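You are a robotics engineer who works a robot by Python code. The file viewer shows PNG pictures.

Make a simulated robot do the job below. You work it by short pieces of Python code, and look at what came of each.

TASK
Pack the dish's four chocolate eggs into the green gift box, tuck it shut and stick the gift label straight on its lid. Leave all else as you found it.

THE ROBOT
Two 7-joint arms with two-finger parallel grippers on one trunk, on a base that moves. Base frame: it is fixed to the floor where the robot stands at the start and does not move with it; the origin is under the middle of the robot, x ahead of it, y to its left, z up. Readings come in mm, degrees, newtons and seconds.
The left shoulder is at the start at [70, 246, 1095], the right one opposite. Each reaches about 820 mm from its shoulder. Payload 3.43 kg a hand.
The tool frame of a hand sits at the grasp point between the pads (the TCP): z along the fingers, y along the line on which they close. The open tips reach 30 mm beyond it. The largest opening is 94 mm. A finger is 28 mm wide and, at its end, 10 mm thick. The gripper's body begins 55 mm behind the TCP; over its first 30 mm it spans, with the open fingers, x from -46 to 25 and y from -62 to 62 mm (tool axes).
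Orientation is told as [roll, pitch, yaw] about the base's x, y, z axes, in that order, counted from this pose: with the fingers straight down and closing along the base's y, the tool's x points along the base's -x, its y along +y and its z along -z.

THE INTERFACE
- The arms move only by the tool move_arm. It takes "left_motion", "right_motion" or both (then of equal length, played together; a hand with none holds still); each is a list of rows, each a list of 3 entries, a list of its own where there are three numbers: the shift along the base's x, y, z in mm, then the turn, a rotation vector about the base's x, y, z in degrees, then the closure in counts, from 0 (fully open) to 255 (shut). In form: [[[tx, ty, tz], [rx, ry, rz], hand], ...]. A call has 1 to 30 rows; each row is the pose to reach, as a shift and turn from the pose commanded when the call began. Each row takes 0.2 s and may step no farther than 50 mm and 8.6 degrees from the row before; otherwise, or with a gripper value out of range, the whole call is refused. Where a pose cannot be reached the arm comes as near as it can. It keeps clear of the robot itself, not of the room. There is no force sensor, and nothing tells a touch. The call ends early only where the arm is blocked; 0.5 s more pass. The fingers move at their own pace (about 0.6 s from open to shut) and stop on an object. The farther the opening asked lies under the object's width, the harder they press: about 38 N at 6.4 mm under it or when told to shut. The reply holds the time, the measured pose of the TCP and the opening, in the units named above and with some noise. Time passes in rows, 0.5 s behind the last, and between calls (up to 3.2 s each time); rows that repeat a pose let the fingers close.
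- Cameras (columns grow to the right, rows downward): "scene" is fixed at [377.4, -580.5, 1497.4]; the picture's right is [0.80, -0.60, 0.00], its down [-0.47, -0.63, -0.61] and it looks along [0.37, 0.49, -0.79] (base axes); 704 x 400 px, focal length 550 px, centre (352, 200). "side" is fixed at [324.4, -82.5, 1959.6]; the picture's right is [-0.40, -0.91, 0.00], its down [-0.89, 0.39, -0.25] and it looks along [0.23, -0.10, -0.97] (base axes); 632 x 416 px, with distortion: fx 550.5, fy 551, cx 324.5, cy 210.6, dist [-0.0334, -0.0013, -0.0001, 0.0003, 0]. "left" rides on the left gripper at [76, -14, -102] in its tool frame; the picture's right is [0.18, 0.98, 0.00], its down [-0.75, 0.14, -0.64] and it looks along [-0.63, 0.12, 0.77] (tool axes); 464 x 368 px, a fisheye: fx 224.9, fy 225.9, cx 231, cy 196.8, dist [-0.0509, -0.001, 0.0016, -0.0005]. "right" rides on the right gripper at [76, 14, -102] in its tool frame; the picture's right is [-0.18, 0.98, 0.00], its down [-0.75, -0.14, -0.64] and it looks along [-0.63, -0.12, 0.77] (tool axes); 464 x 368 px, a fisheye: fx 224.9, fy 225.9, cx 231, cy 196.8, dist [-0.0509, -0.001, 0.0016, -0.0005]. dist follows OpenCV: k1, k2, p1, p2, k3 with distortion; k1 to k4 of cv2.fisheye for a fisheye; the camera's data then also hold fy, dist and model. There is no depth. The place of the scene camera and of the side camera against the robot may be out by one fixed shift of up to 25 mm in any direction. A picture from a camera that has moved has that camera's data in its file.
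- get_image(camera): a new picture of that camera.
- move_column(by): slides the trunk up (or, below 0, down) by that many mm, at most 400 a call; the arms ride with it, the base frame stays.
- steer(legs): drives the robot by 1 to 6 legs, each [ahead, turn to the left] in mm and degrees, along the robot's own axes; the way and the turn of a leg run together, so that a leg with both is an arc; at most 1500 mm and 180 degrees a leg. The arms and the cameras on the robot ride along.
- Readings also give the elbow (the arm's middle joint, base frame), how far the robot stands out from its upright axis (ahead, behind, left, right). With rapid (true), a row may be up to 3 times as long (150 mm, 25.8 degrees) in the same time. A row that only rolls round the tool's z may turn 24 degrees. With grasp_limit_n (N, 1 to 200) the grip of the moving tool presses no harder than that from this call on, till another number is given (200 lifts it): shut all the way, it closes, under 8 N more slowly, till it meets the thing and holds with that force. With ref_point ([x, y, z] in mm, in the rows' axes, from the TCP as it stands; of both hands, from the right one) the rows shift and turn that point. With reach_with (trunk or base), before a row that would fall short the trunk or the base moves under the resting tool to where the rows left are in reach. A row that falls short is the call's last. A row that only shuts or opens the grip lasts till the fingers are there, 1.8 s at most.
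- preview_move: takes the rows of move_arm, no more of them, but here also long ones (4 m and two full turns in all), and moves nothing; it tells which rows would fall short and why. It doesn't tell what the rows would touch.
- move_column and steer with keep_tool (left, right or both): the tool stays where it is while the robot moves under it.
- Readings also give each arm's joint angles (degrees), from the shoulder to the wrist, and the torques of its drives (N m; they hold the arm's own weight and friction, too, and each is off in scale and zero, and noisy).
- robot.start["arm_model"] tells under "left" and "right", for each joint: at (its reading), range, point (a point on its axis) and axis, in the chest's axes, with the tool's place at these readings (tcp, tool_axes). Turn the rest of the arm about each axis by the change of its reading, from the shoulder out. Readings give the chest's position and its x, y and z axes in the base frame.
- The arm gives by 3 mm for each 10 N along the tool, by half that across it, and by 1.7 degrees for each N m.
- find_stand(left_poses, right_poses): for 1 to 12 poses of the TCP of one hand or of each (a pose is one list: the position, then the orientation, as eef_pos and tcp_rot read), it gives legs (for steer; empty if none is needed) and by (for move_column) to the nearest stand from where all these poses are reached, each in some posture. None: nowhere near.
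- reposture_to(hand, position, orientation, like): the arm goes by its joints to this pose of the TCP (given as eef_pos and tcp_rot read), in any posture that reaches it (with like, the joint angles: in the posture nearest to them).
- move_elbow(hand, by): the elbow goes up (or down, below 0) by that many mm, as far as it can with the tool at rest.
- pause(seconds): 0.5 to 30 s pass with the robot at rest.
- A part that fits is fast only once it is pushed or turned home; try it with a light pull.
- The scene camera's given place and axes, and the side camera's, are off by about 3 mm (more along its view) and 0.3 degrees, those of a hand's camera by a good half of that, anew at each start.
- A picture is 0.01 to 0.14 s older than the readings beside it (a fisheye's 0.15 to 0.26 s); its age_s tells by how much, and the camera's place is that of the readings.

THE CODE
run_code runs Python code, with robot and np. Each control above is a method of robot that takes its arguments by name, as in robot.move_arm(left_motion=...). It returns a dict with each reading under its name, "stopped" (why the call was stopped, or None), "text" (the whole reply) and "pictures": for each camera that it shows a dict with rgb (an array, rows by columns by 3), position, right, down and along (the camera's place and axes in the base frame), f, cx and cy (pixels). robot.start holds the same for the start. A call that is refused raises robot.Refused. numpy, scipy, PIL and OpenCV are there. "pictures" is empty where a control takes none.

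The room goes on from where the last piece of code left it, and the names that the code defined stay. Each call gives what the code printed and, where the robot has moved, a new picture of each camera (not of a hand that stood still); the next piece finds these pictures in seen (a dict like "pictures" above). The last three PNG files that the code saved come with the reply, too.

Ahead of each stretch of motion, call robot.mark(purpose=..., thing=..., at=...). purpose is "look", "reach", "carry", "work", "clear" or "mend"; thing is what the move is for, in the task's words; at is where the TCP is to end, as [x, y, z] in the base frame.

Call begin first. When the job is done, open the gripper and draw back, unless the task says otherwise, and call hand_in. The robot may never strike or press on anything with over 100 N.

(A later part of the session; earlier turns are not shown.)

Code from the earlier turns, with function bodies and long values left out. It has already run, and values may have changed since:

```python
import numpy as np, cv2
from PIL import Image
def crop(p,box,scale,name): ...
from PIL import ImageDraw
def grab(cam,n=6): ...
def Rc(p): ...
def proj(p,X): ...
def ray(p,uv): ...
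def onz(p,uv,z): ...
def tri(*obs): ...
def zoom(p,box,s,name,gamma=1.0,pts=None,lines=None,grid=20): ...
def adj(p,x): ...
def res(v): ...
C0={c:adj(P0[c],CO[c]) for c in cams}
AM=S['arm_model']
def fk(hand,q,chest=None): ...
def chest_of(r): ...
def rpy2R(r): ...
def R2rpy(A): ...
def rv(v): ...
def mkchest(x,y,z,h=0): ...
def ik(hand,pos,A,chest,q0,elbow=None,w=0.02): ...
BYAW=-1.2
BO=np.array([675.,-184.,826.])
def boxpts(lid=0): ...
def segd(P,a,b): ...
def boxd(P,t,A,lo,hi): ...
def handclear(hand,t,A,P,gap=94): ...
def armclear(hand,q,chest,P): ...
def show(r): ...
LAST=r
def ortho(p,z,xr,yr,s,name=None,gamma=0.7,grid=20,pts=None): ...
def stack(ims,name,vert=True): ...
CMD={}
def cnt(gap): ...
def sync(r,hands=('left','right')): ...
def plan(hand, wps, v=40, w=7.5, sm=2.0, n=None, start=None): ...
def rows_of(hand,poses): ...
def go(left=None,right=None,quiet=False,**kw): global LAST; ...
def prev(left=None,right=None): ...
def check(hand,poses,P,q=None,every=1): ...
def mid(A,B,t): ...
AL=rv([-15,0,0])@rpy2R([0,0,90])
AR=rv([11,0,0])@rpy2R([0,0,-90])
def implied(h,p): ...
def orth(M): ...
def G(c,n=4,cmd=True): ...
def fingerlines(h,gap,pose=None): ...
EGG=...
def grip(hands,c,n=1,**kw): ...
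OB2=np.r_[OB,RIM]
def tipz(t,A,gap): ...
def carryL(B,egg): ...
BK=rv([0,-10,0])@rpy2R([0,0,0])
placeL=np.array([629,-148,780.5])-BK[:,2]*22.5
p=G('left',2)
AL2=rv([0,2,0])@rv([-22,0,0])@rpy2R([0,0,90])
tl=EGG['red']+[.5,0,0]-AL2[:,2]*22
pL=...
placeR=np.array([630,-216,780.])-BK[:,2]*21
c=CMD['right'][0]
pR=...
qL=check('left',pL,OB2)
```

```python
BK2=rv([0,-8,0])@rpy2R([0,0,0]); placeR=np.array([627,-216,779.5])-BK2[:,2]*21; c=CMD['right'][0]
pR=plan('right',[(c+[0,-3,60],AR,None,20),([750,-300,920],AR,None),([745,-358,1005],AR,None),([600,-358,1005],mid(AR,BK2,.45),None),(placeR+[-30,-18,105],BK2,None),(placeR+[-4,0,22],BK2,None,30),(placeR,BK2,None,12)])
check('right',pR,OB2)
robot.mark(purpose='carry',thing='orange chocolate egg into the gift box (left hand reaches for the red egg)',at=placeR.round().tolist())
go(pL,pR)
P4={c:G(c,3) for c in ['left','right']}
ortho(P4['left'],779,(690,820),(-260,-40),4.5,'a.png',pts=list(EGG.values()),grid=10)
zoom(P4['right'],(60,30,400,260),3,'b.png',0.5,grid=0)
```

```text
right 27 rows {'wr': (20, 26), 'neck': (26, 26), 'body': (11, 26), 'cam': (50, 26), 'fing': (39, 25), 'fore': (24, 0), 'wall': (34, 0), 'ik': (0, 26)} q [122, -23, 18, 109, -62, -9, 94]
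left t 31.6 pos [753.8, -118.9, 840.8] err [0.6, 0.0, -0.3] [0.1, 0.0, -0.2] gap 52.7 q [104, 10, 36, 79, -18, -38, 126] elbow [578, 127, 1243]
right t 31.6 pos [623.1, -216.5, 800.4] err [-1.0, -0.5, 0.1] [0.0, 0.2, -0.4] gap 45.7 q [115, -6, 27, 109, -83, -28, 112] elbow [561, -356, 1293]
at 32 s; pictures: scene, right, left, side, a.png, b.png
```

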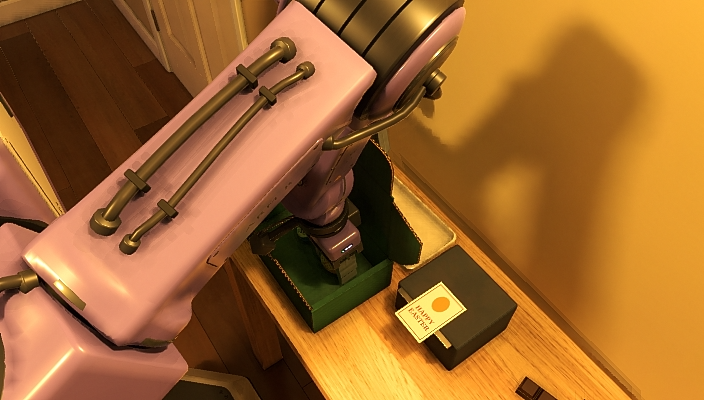

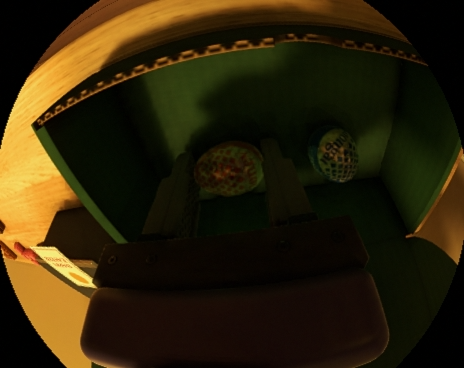

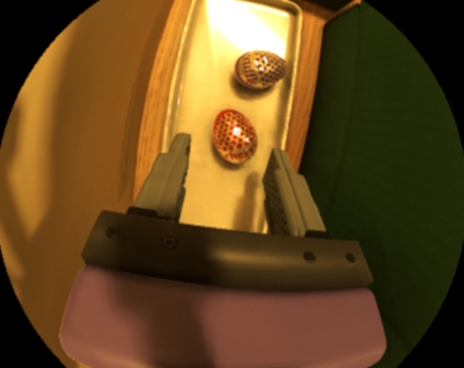

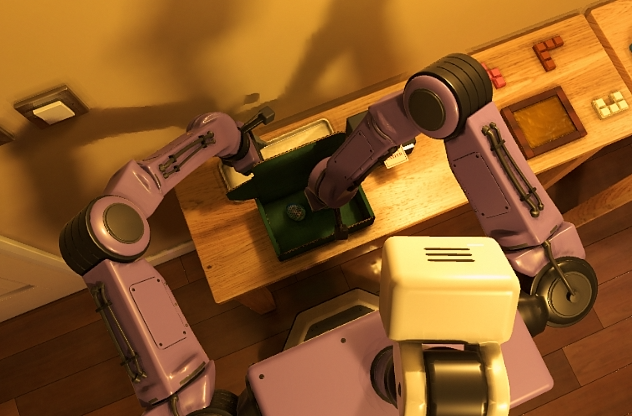

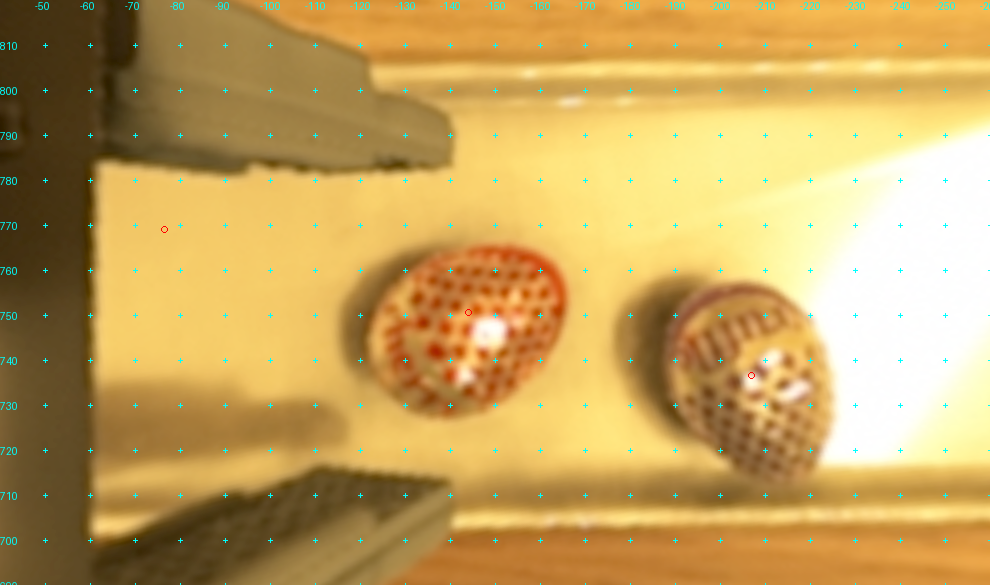

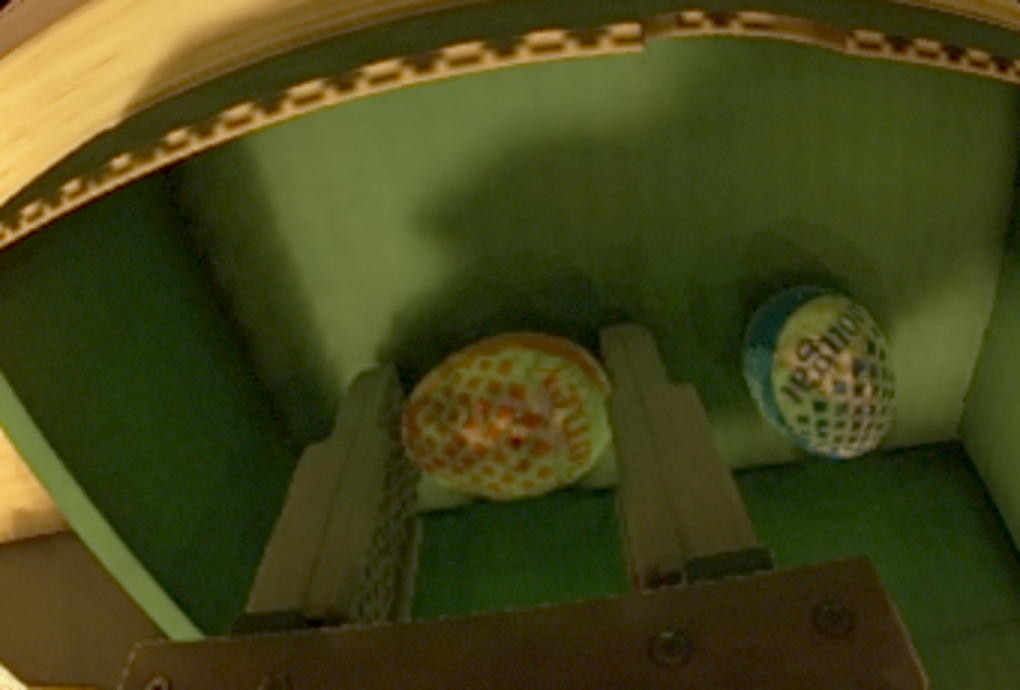

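```python
PBr=P4['right']
EGG['red']=np.array([748.5,-144,779.]); EGG['purple']=np.array([735,-207.5,779.])
tl=EGG['red']-AL2[:,2]*23
pL=plan('left',[(tl-AL2[:,2]*24,AL2,cnt(47),16),(tl,AL2,None,12)],sm=1.5)
pR=[[CMD['right'][0],CMD['right'][1],cnt(54)]]*len(pL)
robot.mark(purpose='reach',thing='red chocolate egg (right hand lets go of the orange one)',at=tl.round().tolist())
r=go(pL,pR)
e=np.array(r['left_eef_pos'])-tl
if e[2]<3.5: grip(['left'],255,grasp_limit_n=8)
P3={c:G(c,2) for c in ['left','right']}
stack([zoom(P3[h],(110,90,350,250),4,None,0.5,grid=0) for h in ['left','right']],'a.png')
```

```text
left t 33.0 pos [749.9, -134.8, 800.2] err [0.7, 0.6, -0.1] [0.1, 0.1, -0.3] gap 46.7 q [97, 7, 37, 74, -20, -36, 126] elbow [582, 110, 1208]
right t 33.0 pos [624.2, -216.5, 800.8] err [0.1, -0.5, 0.5] [-0.0, 0.2, 0.2] gap 54.1 q [115, -6, 27, 109, -83, -28, 111] elbow [561, -357, 1290]
left t 34.0 pos [750.1, -134.6, 799.9] err [0.9, 0.8, -0.4] [-0.0, 0.1, -0.3] gap 37.2 q [97, 7, 37, 73, -20, -37, 126] elbow [582, 108, 1208]
at 34 s; pictures: scene, right, left, side, a.png
```

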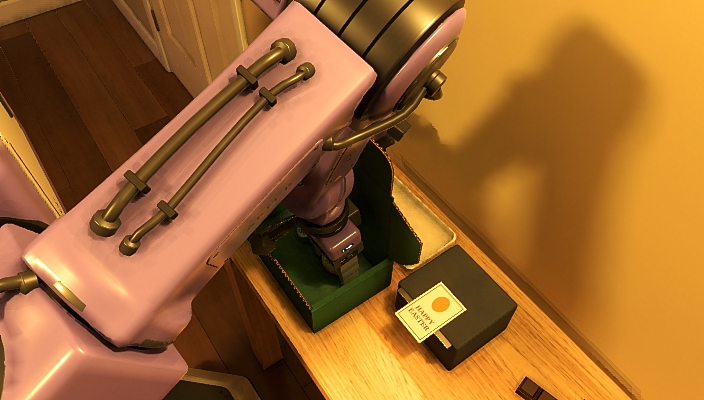

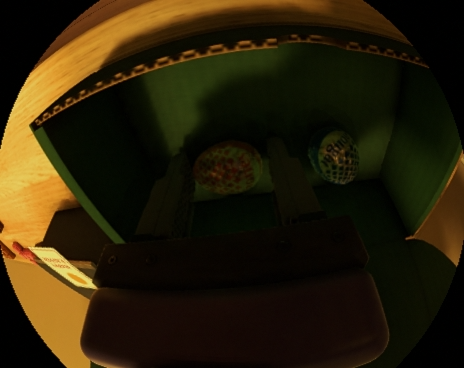

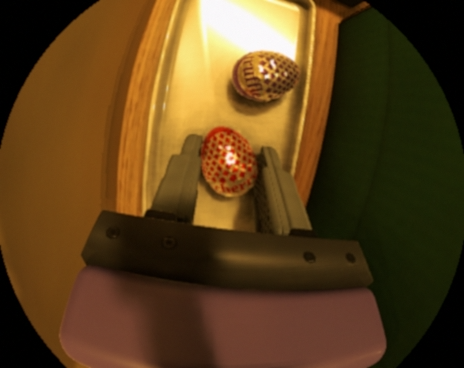

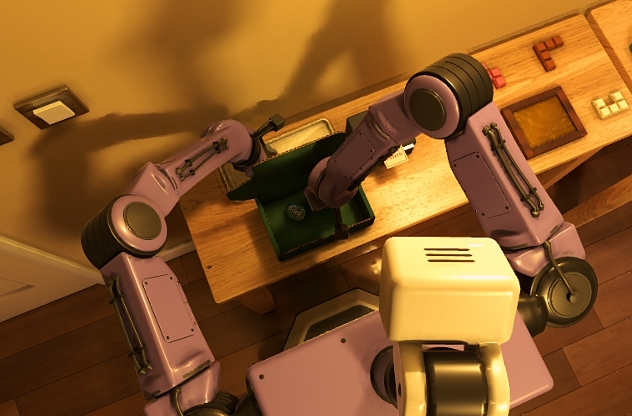

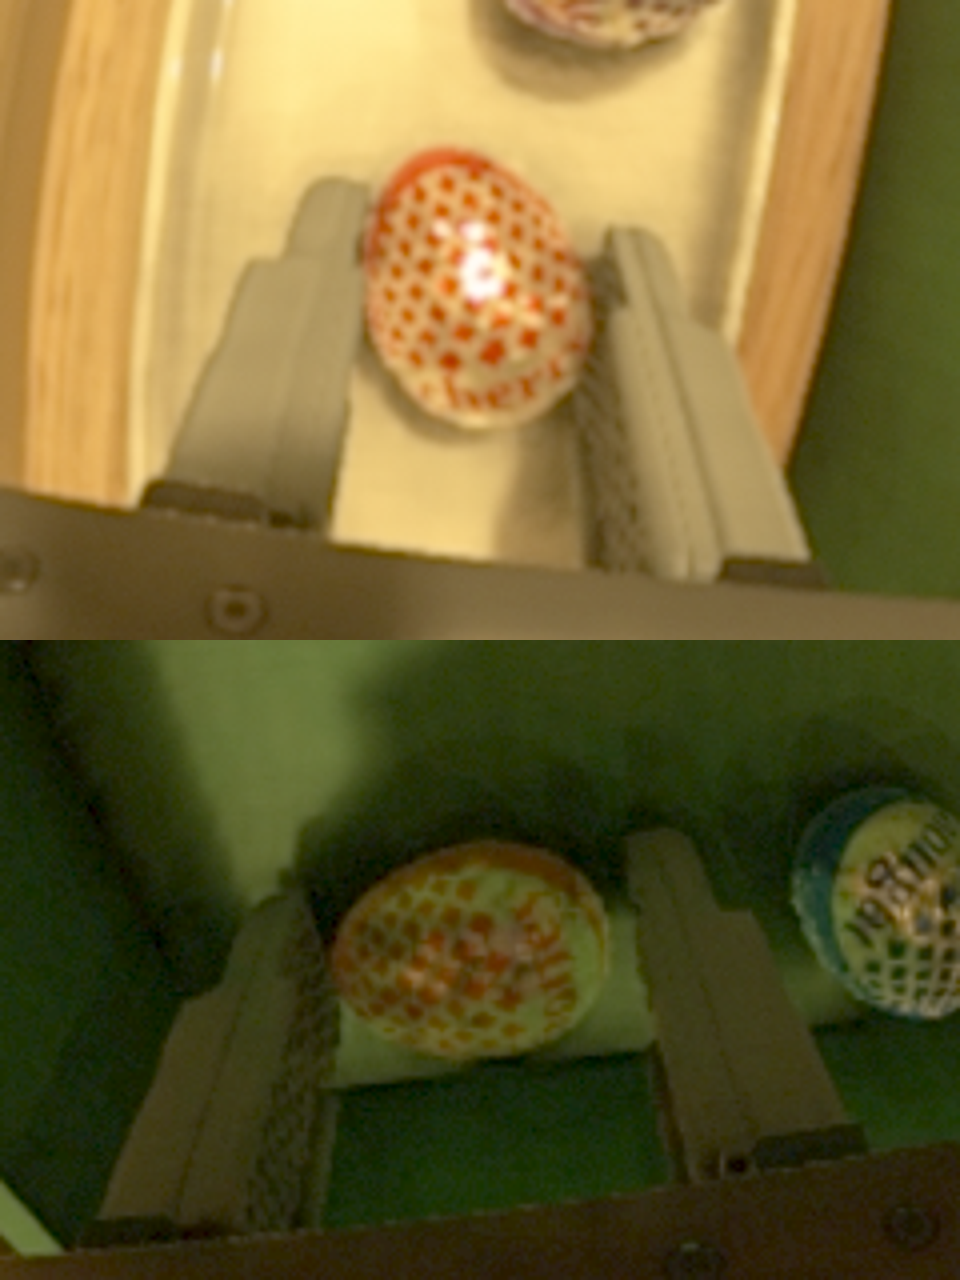

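```python
AR2=rv([0,3,0])@rv([18,0,0])@rpy2R([0,0,-90]); tr=np.array([743,-209,779.])-AR2[:,2]*22
V0=rpy2R([0,0,0]); placeL=np.array([583,-153,780.])-V0[:,2]*22; c=CMD['left'][0]
pL=plan('left',[(c+[2,14,50],AL2,None,25),([750,-70,915],AL2,None),([745,-8,1005],AL2,None),([595,-8,1005],mid(AL2,V0,.5),None),(placeL+[-2,18,105],V0,None),(placeL+[0,0,22],V0,None,30),(placeL,V0,None,12)])
c=CMD['right'][0]
pR=plan('right',[(c+[-5,0,35],BK2,None,22),(c+[-30,-18,105],BK2,None),([600,-358,1005],mid(AR2,BK2,.45),cnt(68)),([748,-358,1005],AR2,None),(tr-AR2[:,2]*110+[2,0,0],AR2,None),(tr-AR2[:,2]*45,AR2,None,30)],n=len(pL))
qL=check('left',pL,OB2); qR=check('right',pR,OB2); prev(pL,pR)
print(armclear('right',ik('right',tr,AR2,chest_of(LAST),qR)[0],chest_of(LAST),OB2), tipz(placeL,V0,46))
print(ortho(P3['right'],779,(530,690),(-300,-60),4,'a.png',gamma=0.45,grid=10))
```

```text
left 26 rows {'wr': (26, 0), 'neck': (36, 0), 'body': (11, 0), 'cam': (70, 0), 'fing': (25, 21), 'fore': (32, 0), 'wall': (33, 3), 'ik': (0, 25)} q [108, -6, 38, 104, -68, -41, 106]
right 26 rows {'wr': (20, 0), 'neck': (26, 0), 'body': (12, 0), 'cam': (55, 0), 'fing': (18, 2), 'fore': (29, 0), 'wall': (31, 21), 'ik': (0, 25)} q [108, 10, 30, 83, -14, -39, 123]
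preview: every row is in reach
{'wr': 25, 'neck': 36, 'body': 11, 'cam': 69, 'fing': 8, 'fore': 17, 'elb': 129} 772.0
<PIL.Image.Image image mode=RGB size=960x640 at 0x7EFBF7E66CB0>
at 34 s; pictures: scene, side, a.png
```

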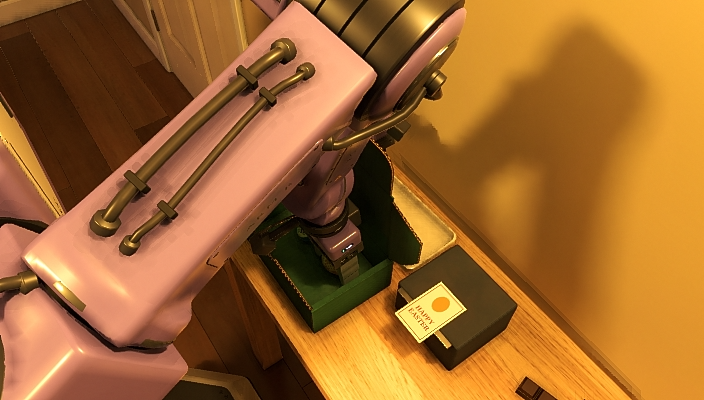

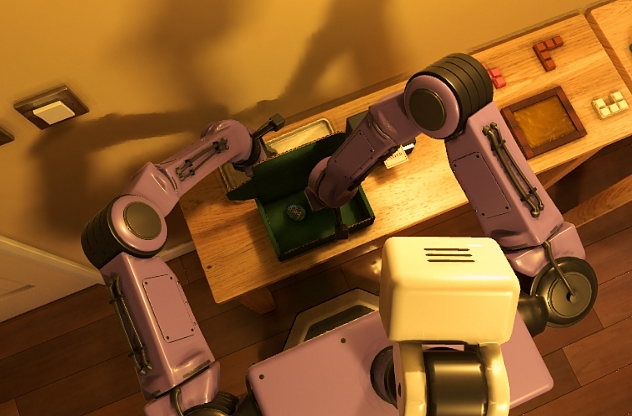

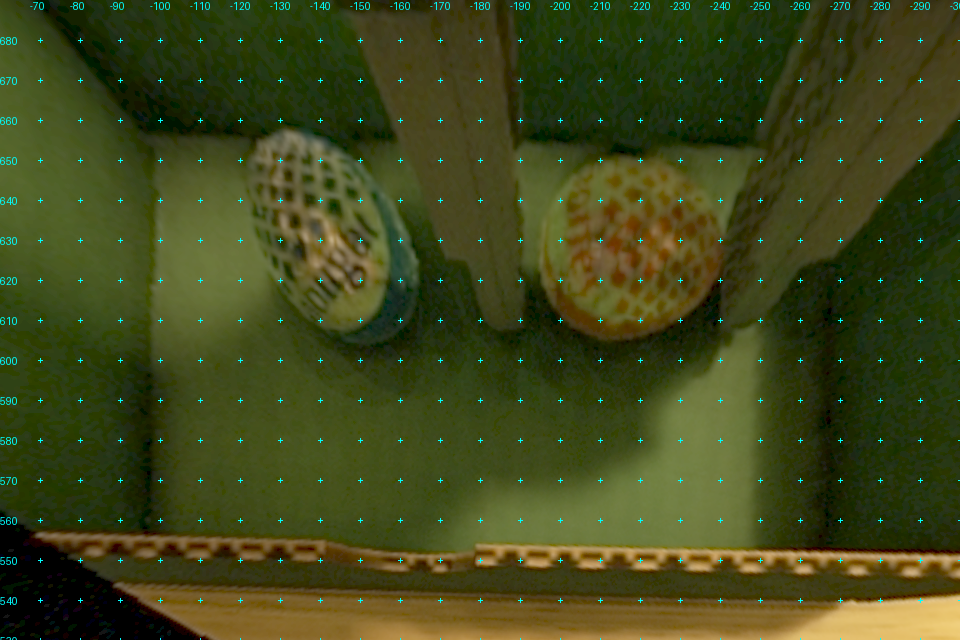

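```python
placeL=np.array([586,-158,779.5])-V0[:,2]*22; c=CMD['left'][0]
pL=plan('left',[(c+[2,14,50],AL2,None,25),([750,-70,915],AL2,None),([745,-8,1005],AL2,None),([595,-8,1005],mid(AL2,V0,.5),None),(placeL+[-2,18,105],V0,None),(placeL+[0,0,22],V0,None,30),(placeL,V0,None,12)])
def stepgrip(pl,i,c):
    g0=pl[0][2]
    for k,x in enumerate(pl): x[2]=c if k>=i else g0
    return pl
AR2=rv([0,3,0])@rv([20,0,0])@rpy2R([0,0,-90]); tr=np.array([744,-209,779.])-AR2[:,2]*22; c=CMD['right'][0]
pR=plan('right',[(c+[-5,0,35],BK2,None,22),(c+[-30,-18,105],BK2,None),([600,-358,1005],mid(AR2,BK2,.45),None),([748,-358,1005],AR2,None),(tr-AR2[:,2]*110+[2,0,0],AR2,None),(tr-AR2[:,2]*40,AR2,None,30)],n=len(pL))
stepgrip(pR,10,cnt(68))
robot.mark(purpose='carry',thing='red chocolate egg into the gift box (right hand reaches for the purple egg)',at=placeL.round().tolist())
go(pL,pR)
P4={c:G(c,3) for c in ['left','right']}
ortho(P4['right'],778,(690,820),(-300,-120),6,'a.png',pts=[EGG['purple']],grid=10)
zoom(P4['left'],(60,30,400,260),3,'b.png',0.5,grid=0)
```

```text
left t 39.8 pos [586.4, -156.0, 800.7] err [0.4, 2.0, -0.8] [0.0, 0.0, 0.0] gap 37.1 q [108, -6, 38, 103, -66, -41, 105] elbow [572, 41, 1265]
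right t 39.8 pos [745.1, -230.0, 836.6] err [-1.9, 0.2, -0.6] [0.0, 0.1, 0.1] gap 67.6 q [107, 11, 30, 82, -12, -38, 119] elbow [571, -442, 1254]
at 40 s; pictures: scene, right, left, side, a.png, b.png
```

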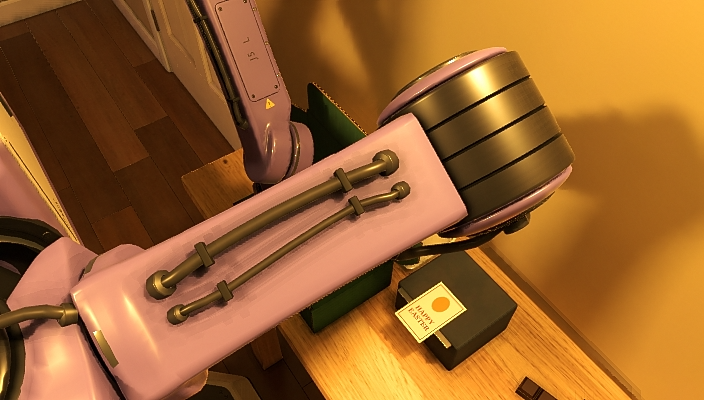

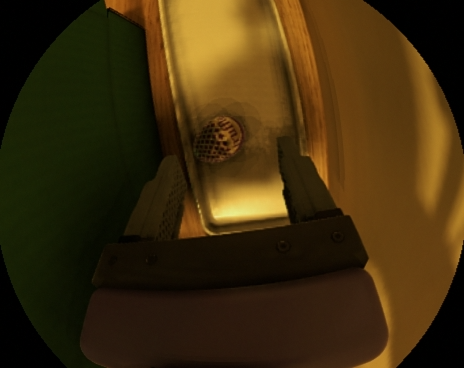

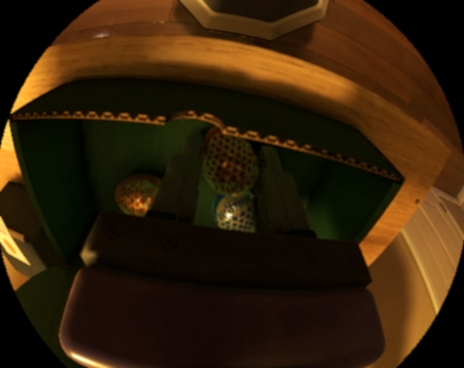

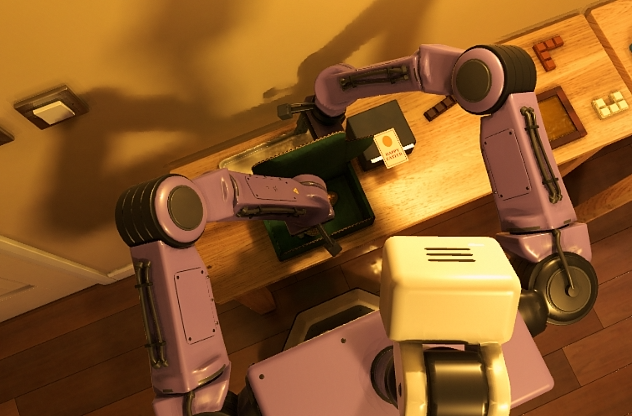

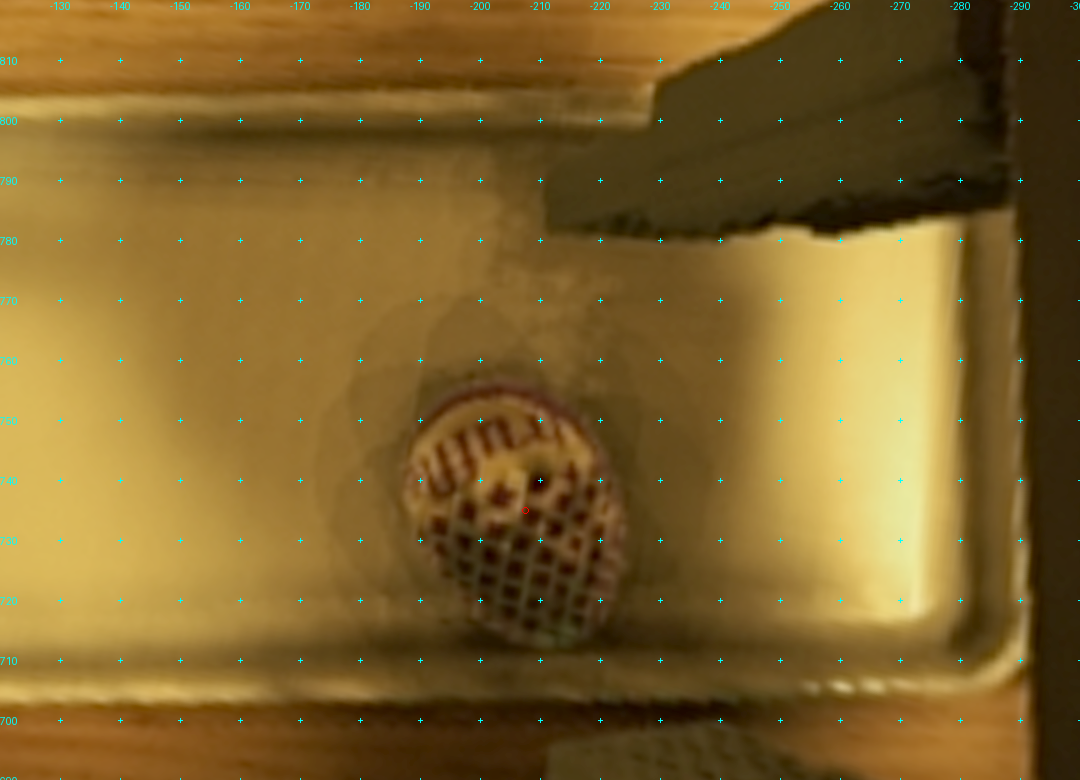

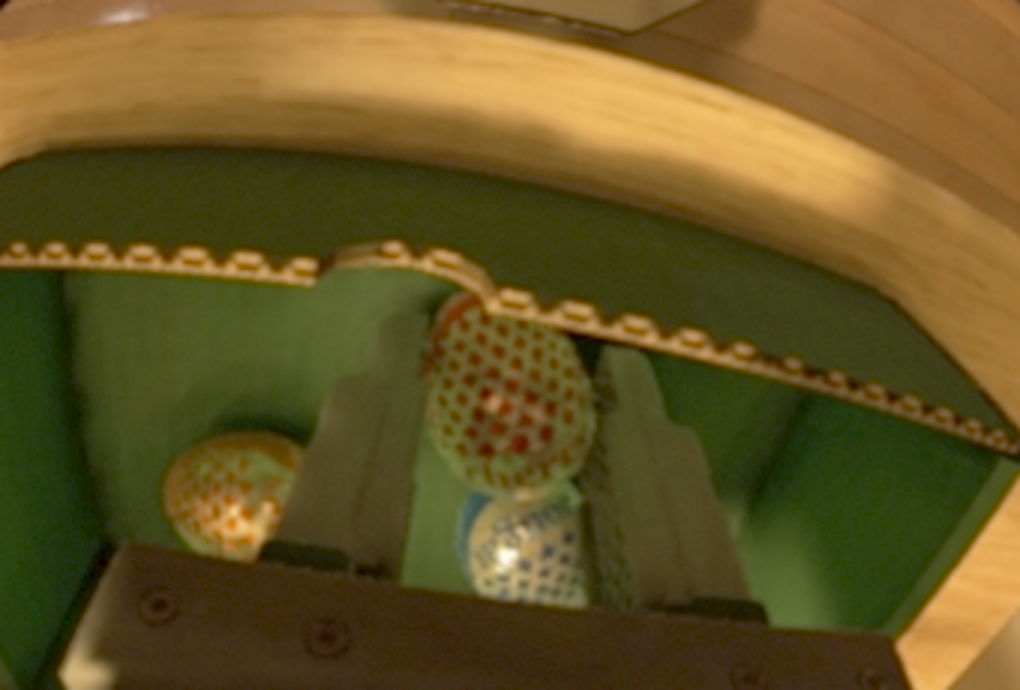

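```python
a=np.array([744,-213.5,810.]); b=np.array([749.5,-213.5,809.5]); c=np.array([749.5,-213.6,800.3])
pR=plan('right',[(a,AR2,None,14)],sm=1.2)+[[a,AR2,cnt(68)],[(a+b)/2,AR2,cnt(51)],[b,AR2,cnt(51)],[b,AR2,cnt(51)],[(b+c)/2,AR2,cnt(51)],[c,AR2,cnt(51)]]
pL=[[CMD['left'][0],CMD['left'][1],cnt(46)]]*len(pR)
robot.mark(purpose='reach',thing='purple chocolate egg (left hand lets go of the red one)',at=c.round().tolist())
r=go(pL,pR)
P3={c:G(c,2) for c in ['left','right']}
stack([zoom(P3[h],(110,90,350,250),4,None,0.5,grid=0) for h in ['left','right']],'a.png')
```

```text
left t 42.8 pos [586.6, -156.1, 800.6] err [0.6, 1.9, -0.9] [0.0, 0.0, 0.0] gap 46.4 q [108, -6, 38, 103, -66, -41, 105] elbow [572, 44, 1260]
right t 42.8 pos [749.4, -214.6, 799.0] err [-0.1, -1.0, -1.3] [0.1, 0.0, 0.1] gap 53.0 q [100, 8, 30, 75, -12, -37, 118] elbow [578, -424, 1223]
at 43 s; pictures: scene, right, left, side, a.png
```

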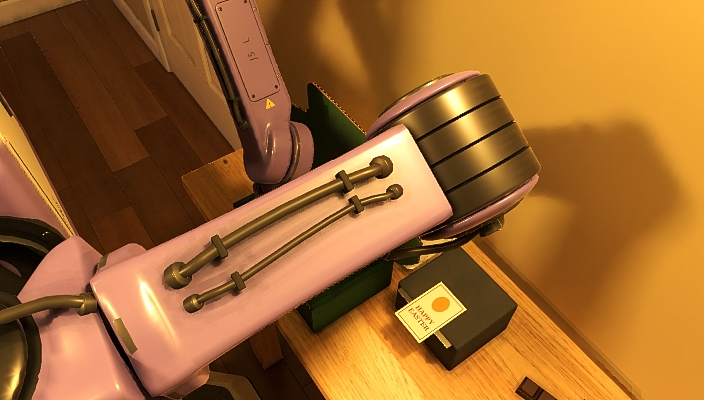

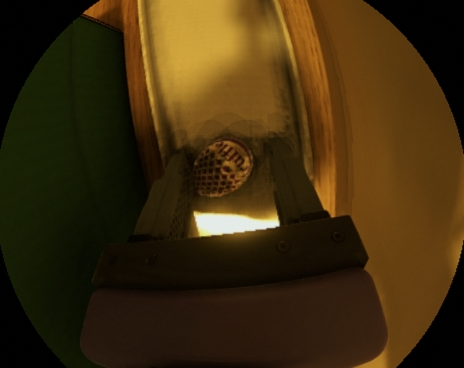

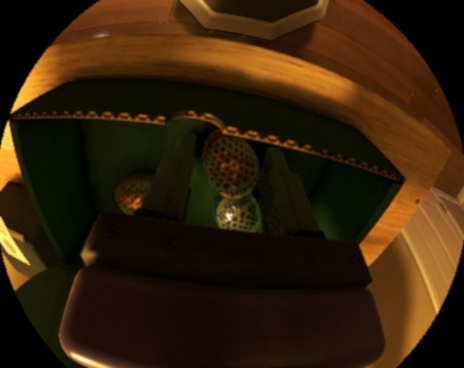

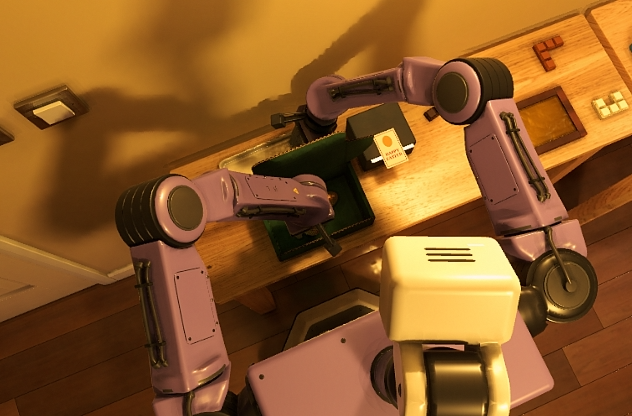

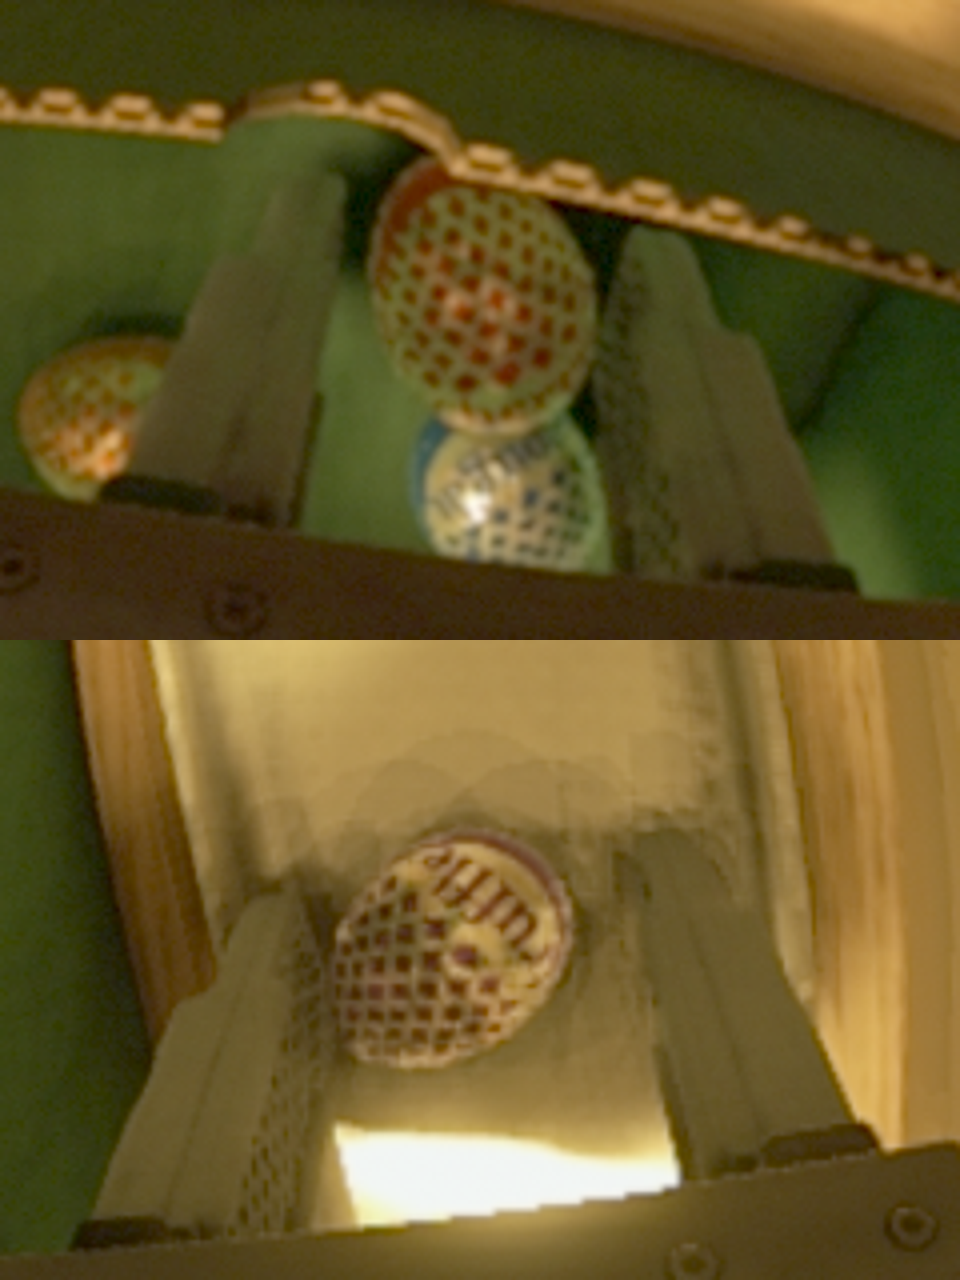

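```python
grip(['right'],255,grasp_limit_n=8)
RB=rv([0,0,BYAW])
def onplane(p,uv,o,n):
    d=ray(p,uv); return p['position']+d*((o-p['position'])@n)/(d@n)
def planeview(p,o,eu,ev,ur,vr,s,name=None,gamma=0.55,grid=20,lines=None):
    us=np.arange(ur[0],ur[1],1/s); vs=np.arange(vr[1],vr[0],-1/s); U,V=np.meshgrid(us,vs)
    uv=proj(p,o+U.ravel()[:,None]*eu+V.ravel()[:,None]*ev).astype(np.float32)
    a=cv2.remap(p['rgb'],uv[:,0].reshape(U.shape),uv[:,1].reshape(U.shape),cv2.INTER_CUBIC)
    im=Image.fromarray(((a/255.)**gamma*255).astype(np.uint8)); d=ImageDraw.Draw(im)
    for u in range(-(-ur[0]//grid)*grid,ur[1],grid):
        d.text(((u-ur[0])*s-6,0),str(u),fill='cyan')
        for v in range(-(-vr[0]//grid)*grid,vr[1],grid):
            x,y=(u-ur[0])*s,(vr[1]-v)*s; d.line([(x-2,y),(x+2,y)],fill='cyan'); d.line([(x,y-2),(x,y+2)],fill='cyan')
    for v in range(-(-vr[0]//grid)*grid,vr[1],grid): d.text((0,(vr[1]-v)*s-5),str(v),fill='cyan')
    if name: im.save(name)
    return im
stack([planeview(C0[c],BO,-RB[:,1],RB[:,2],(-170,170),(-20,210),3.2,grid=10) for c in ['scene','right']],'a.png')
```

```text
right t 43.9 pos [749.2, -214.4, 799.5] err [-0.3, -0.8, -0.8] [0.0, 0.1, 0.2] gap 41.9 q [100, 8, 30, 75, -12, -37, 118] elbow [578, -424, 1223]
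at 44 s; pictures: scene, right, side, a.png
```

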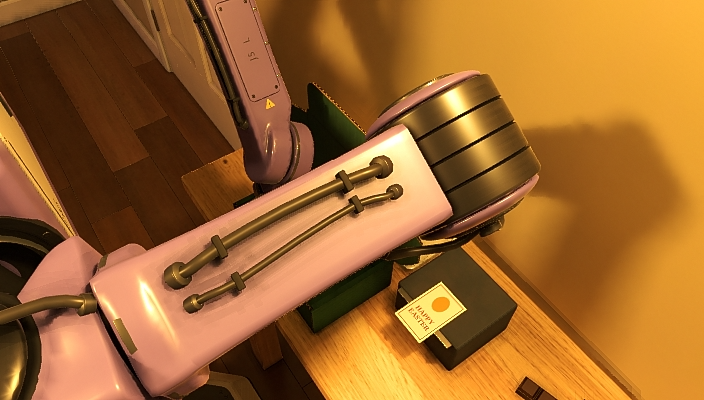

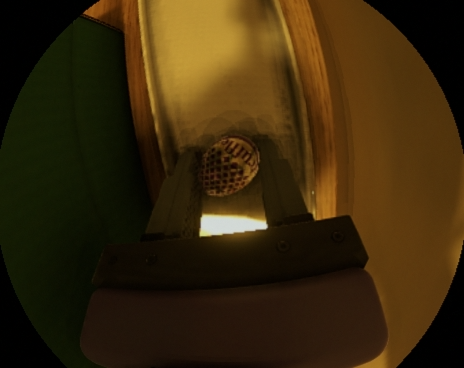

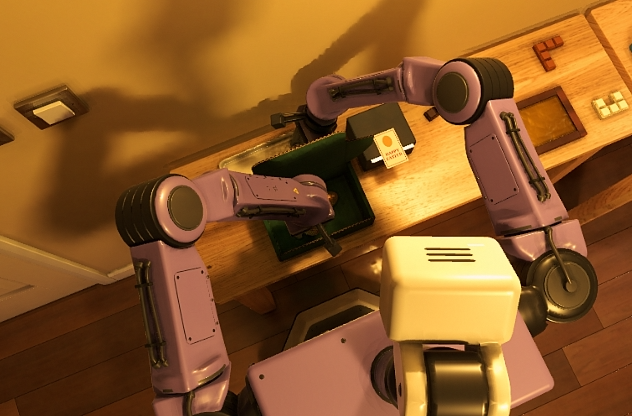

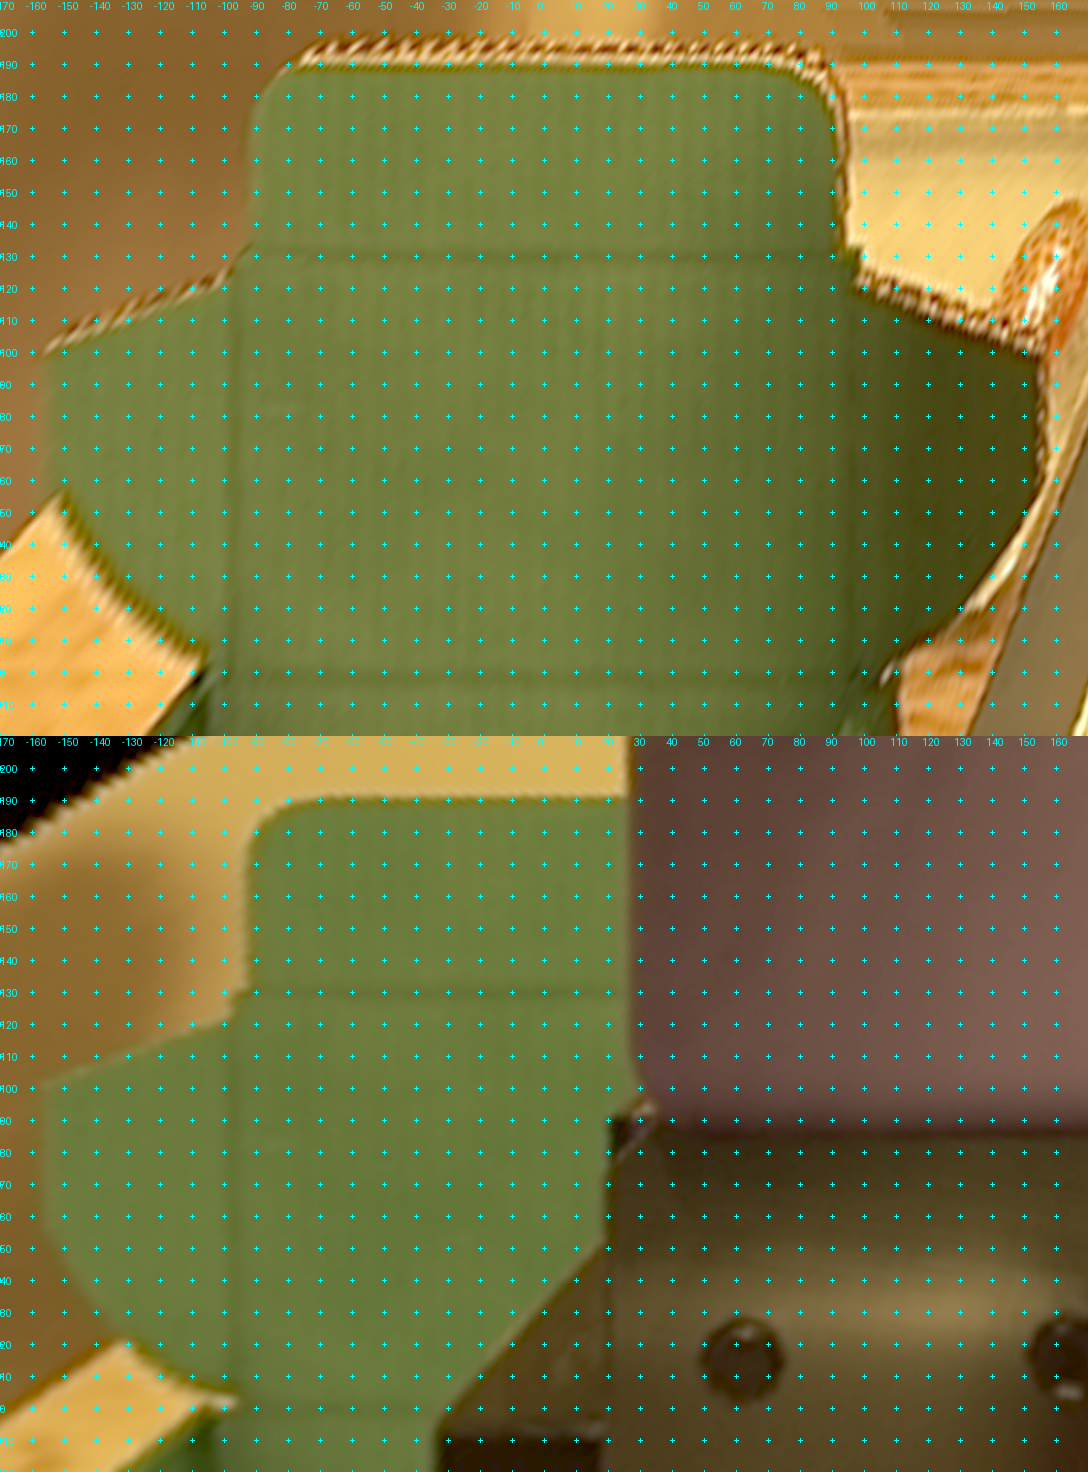

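```python
BO=np.array([675.,-183.3,825.5]); BYAW=-1.2; RB=rv([0,0,BYAW])
def lidR(th): return RB@rv([0,-th,0])          # columns: outer normal, left, along the lid
def lidP(th,s,w,y): return BO+lidR(th)@np.array([-w,y,s])
def frame(z,x):
    z=np.array(z,float); z/=np.linalg.norm(z); x=np.array(x,float); x=x-z*(x@z); x/=np.linalg.norm(x); return np.c_[x,np.cross(z,x),z]
def wingpose(sg,th,phi,beta,s0,w0,camout=1,off=0):
    L=lidR(th); es=L[:,2]; ew=sg*L[:,1]*np.cos(np.radians(phi))-L[:,0]*np.sin(np.radians(phi))
    b=np.radians(beta); back=es*np.cos(b)+ew*np.sin(b); side=-es*np.sin(b)+ew*np.cos(b)
    tip=lidP(th,s0,0,sg*96)+ew*w0
    return tip+back*(30+off),frame(-back,camout*side)
def flapside(sg,th,psi,r0=36,depth=17,camout=1,off=0):
    L=lidR(th); er=L[:,2]*np.cos(np.radians(psi))-L[:,0]*np.sin(np.radians(psi))
    tip=lidP(th,131,0,sg*(92-depth))+er*r0
    return tip+sg*L[:,1]*(30+off),frame(-sg*L[:,1],camout*er)
def flaptop(th,psi,y=0,r0=32,cam=1,off=0):
    L=lidR(th); er=L[:,2]*np.cos(np.radians(psi))-L[:,0]*np.sin(np.radians(psi))
    return lidP(th,131,0,y)+er*(r0+30+off),frame(-er,cam*L[:,1])
def follow(hand,poses,ch,q,sub=4,tag=''):
    out=[]; pp,AA=fk(hand,q,ch)[2:]; werr=0
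    for p,A in poses:
        for t in np.linspace(0,1,sub+1)[1:]:
            q,err=ik(hand,pp+(p-pp)*t,mid(AA,A,t),ch,q); werr=max(werr,err)
        pp,AA=p,A; out.append((q.round().astype(int).tolist(),round(werr,1),fk(hand,q,ch)[0][3].round().astype(int).tolist())); werr=0
    print(tag); [print('   ',o) for o in out]; return q
qL0=np.array(LAST['left_joint angles'],float); qR0=np.array([115,-6,27,109,-83,-28,112.])
for st in [(100,-152,1100)]:
    ch=mkchest(*st)
    for co in (1,-1):
        follow('left',[flapside(1,0,ps,camout=co) for ps in (0,60,130)],ch,qL0,sub=6,tag=f'flap side {co}')
        follow('left',[flaptop(0,ps,cam=co) for ps in (0,50,105)],ch,qL0,sub=6,tag=f'flap top {co}')
        follow('left',[wingpose(1,th,ph,60,72,35,co) for th,ph in [(0,0),(0,45),(0,94),(40,94)]],ch,qL0,sub=5,tag=f'wing L {co}')
        follow('right',[wingpose(-1,th,ph,60,72,35,co) for th,ph in [(0,0),(0,45),(0,94),(40,94)]],ch,qR0,sub=5,tag=f'wing R {co}')
```

```text
flap side 1
    ([84, 44, 81, 78, 26, -67, 92], np.float64(0.0), [398, 273, 1071])
    ([73, 49, 93, 86, 14, -63, 34], np.float64(0.0), [374, 293, 1039])
    ([58, 45, 108, 82, 2, -67, -31], np.float64(0.0), [367, 278, 989])
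flap top 1
    ([110, -1, 75, 52, -29, -110, -4], np.float64(0.0), [444, 60, 1192])
    ([122, 12, 65, 108, -94, -82, 38], np.float64(0.0), [421, 127, 1243])
    ([101, -4, 46, 104, -127, -140, 98], np.float64(0.0), [456, 54, 1132])
wing L 1
    ([79, 47, 91, 78, -17, -70, -62], np.float64(0.0), [385, 286, 1059])
    ([79, 63, 86, 120, -121, -27, 38], np.float64(0.0), [323, 340, 1068])
    ([58, 33, 102, 123, -139, -112, 118], np.float64(0.0), [392, 230, 970])
    ([71, 23, 56, 111, -164, -138, 172], np.float64(1.0), [426, 186, 997])
wing R 1
    ([122, 28, 13, 80, -164, 75, 34], np.float64(0.0), [405, -527, 1215])
    ([117, 67, 44, 122, -134, -11, 50], np.float64(0.0), [296, -657, 1141])
    ([92, 44, 71, 129, -130, -101, 135], np.float64(0.0), [399, -578, 1099])
    ([74, 32, 54, 118, -164, -138, 172], np.float64(9.9), [412, -533, 1011])
flap side -1
    ([105, 36, 48, 78, -164, 74, 37], np.float64(0.0), [414, 247, 1144])
    ([104, 41, 48, 86, -164, 70, -26], np.float64(0.0), [401, 267, 1138])
    ([99, 38, 48, 82, -164, 72, -100], np.float64(0.0), [412, 255, 1117])
flap top -1
    ([125, -10, 44, 52, -2, -96, 159], np.float64(0.0), [414, 25, 1243])
    ([164, -23, 31, 106, -41, -20, 172], np.float64(27.2), [267, -33, 1343])
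    ([164, -23, 28, 109, -57, -8, 172], np.float64(194.2), [266, -32, 1344])
wing L -1
    ([97, 44, 64, 78, 4, -64, 104], np.float64(0.0), [396, 277, 1115])
    ([123, 49, 37, 120, -10, 14, 106], np.float64(0.0), [353, 303, 1189])
    ([122, 15, 46, 123, 13, 85, 106], np.float64(0.0), [422, 147, 1235])
    ([106, -23, 21, 111, -31, 146, 114], np.float64(0.0), [430, -28, 1146])
wing R -1
    ([101, 51, 58, 80, 8, -68, 101], np.float64(0.0), [371, -608, 1124])
    ([130, 59, 28, 122, -12, 8, 105], np.float64(0.0), [309, -640, 1182])
    ([125, 24, 40, 129, 8, 84, 107], np.float64(0.0), [405, -499, 1238])
    ([108, -23, 14, 117, -28, 147, 123], np.float64(0.0), [430, -278, 1152])
at 44 s; pictures: none, as the robot has not moved
```

```python
import time
def fkfast(hand):
    m=AM[hand]; ax=np.array(m['axis'],float); ax/=np.linalg.norm(ax,axis=1)[:,None]; pt=np.array(m['point'],float); at=np.array(m['at'],float)
    K=[np.array([[0,-a[2],a[1]],[a[2],0,-a[0]],[-a[1],a[0],0]]) for a in ax]; K2=[k@k for k in K]; tcp=np.array(m['tcp'],float); TA=orth(np.array(m['tool_axes'],float).T); I=np.eye(3)
    def f(q):
        R=I; t=np.zeros(3); P=np.empty((7,3)); Z=np.empty((7,3)); d=np.radians(q-at)
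        for i in range(7):
            Z[i]=R@ax[i]; P[i]=R@pt[i]+t; R=R@(I+np.sin(d[i])*K[i]+(1-np.cos(d[i]))*K2[i]); t=P[i]-R@pt[i]
        return P,Z,R@tcp+t,R@TA
    return f
FK={h:fkfast(h) for h in AM}
def logR(M):
    v=np.array([M[2,1]-M[1,2],M[0,2]-M[2,0],M[1,0]-M[0,1]])/2; s=np.linalg.norm(v); return v if s<1e-9 else v/s*np.arctan2(s,(np.trace(M)-1)/2)
def ikn(hand,p,A,ch,q,it=25,gain=0.0):
    lo,hi=np.array(AM[hand]['range'],float).T; p=ch[1].T@(p-ch[0]); A=ch[1].T@A; q=np.array(q,float)
    for k in range(it):
        P,Z,t,B=FK[hand](q); e=np.r_[p-t,200*logR(A@B.T)]
        J=np.r_[np.cross(Z,t-P).T,200*Z.T]; Ji=J.T@np.linalg.inv(J@J.T+25*np.eye(6))
        g=(1/np.maximum(q-lo,2)**2-1/np.maximum(hi-q,2)**2)*10; g[5]+=np.sign(q[5])*10/max(abs(q[5]),8)**2
        n=(np.eye(7)-Ji@J)@np.clip(g*gain,-.05,.05) if k<it-5 else 0
        dq=Ji@e+n; dq*=min(1,.3/max(np.abs(dq).max(),1e-9)); q=np.clip(q+np.degrees(dq),lo,hi)
    P,Z,t,B=FK[hand](q); return q,np.linalg.norm(np.r_[p-t,200*logR(A@B.T)])
def margin(hand,q):
    lo,hi=np.array(AM[hand]['range'],float).T; return min((q-lo).min(),(hi-q).min(),abs(q[5])+5)
def track(hand,poses,ch,q,gain=3,first=True):
    Q=[];m=1e9
    for i,(p,A) in enumerate(poses):
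        q,err=ikn(hand,p,A,ch,q,it=60 if i==0 else 12,gain=gain); Q.append(q); m=min(m,margin(hand,q) if err<2 else -err)
    return round(m),Q
SEQ={}
for co in (1,-1):
    SEQ['flapS',co]=('left',[flapside(1,0,ps,camout=co) for ps in range(0,131,10)])
    SEQ['wing60',co]=('left',[wingpose(1,0,ph,60,72,35,co) for ph in range(0,95,8)]+[wingpose(1,th,94,60,72,35,co) for th in range(0,41,8)])
    SEQ['wing30',co]=('left',[wingpose(1,0,ph,30,87,30,co) for ph in range(0,95,8)]+[wingpose(1,th,94,30,87,30,co) for th in range(0,56,8)])
    SEQ['label',co]=('right',[(np.array([x,y,835.]),frame([1,0,-.15],[0,co,0])) for x,y in [(560,-384),(612,-384),(590,-320),(570,-250),(558,-183),(500,-183)]])
seeds=[[60,30,30,80,0,-50,0],[100,20,40,80,-60,-50,60],[40,20,20,90,30,-60,-60],[60,30,40,80,60,-60,90],[60,30,40,80,0,60,90],[60,30,40,80,0,60,-90]]
t0=time.time()
for bx in (20,70,120):
  for z in (950,1050,1150):
    ch=mkchest(bx,-152,z); o={}
    for k,(h,ps) in SEQ.items():
        rs=[track(h,ps,ch,s_) for s_ in seeds[:4]]; rs=[x for x in rs if x[1][0][5]<0] or rs; o[k[0]+('+' if k[1]>0 else '-')]=max(x[0] for x in rs)
    print(bx,z,o)
print(time.time()-t0)
```

```text
20 950 {'flapS+': 47, 'wing60+': 9, 'wing30+': 19, 'label+': -93, 'flapS-': -14, 'wing60-': 11, 'wing30-': -85, 'label-': 2}
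20 1050 {'flapS+': 46, 'wing60+': 10, 'wing30+': 14, 'label+': -185, 'flapS-': -49, 'wing60-': 14, 'wing30-': -75, 'label-': 6}
20 1150 {'flapS+': 34, 'wing60+': 11, 'wing30+': 9, 'label+': -7, 'flapS-': -93, 'wing60-': 15, 'wing30-': -82, 'label-': 9}
70 950 {'flapS+': 60, 'wing60+': 12, 'wing30+': 11, 'label+': -113, 'flapS-': -8, 'wing60-': 7, 'wing30-': -144, 'label-': -8}
70 1050 {'flapS+': 61, 'wing60+': 8, 'wing30+': 10, 'label+': -359, 'flapS-': -48, 'wing60-': 10, 'wing30-': -64, 'label-': 9}
70 1150 {'flapS+': 57, 'wing60+': 9, 'wing30+': 10, 'label+': -4, 'flapS-': -96, 'wing60-': 13, 'wing30-': -64, 'label-': 15}
120 950 {'flapS+': 46, 'wing60+': 5, 'wing30+': 3, 'label+': -408, 'flapS-': -6, 'wing60-': 7, 'wing30-': -485, 'label-': -95}
120 1050 {'flapS+': 48, 'wing60+': 2, 'wing30+': 2, 'label+': -248, 'flapS-': -52, 'wing60-': 5, 'wing30-': -49, 'label-': 0}
120 1150 {'flapS+': 56, 'wing60+': 3, 'wing30+': 5, 'label+': 0, 'flapS-': -104, 'wing60-': 16, 'wing30-': -59, 'label-': 7}
19.244434595108032
at 44 s; pictures: none, as the robot has not moved
```

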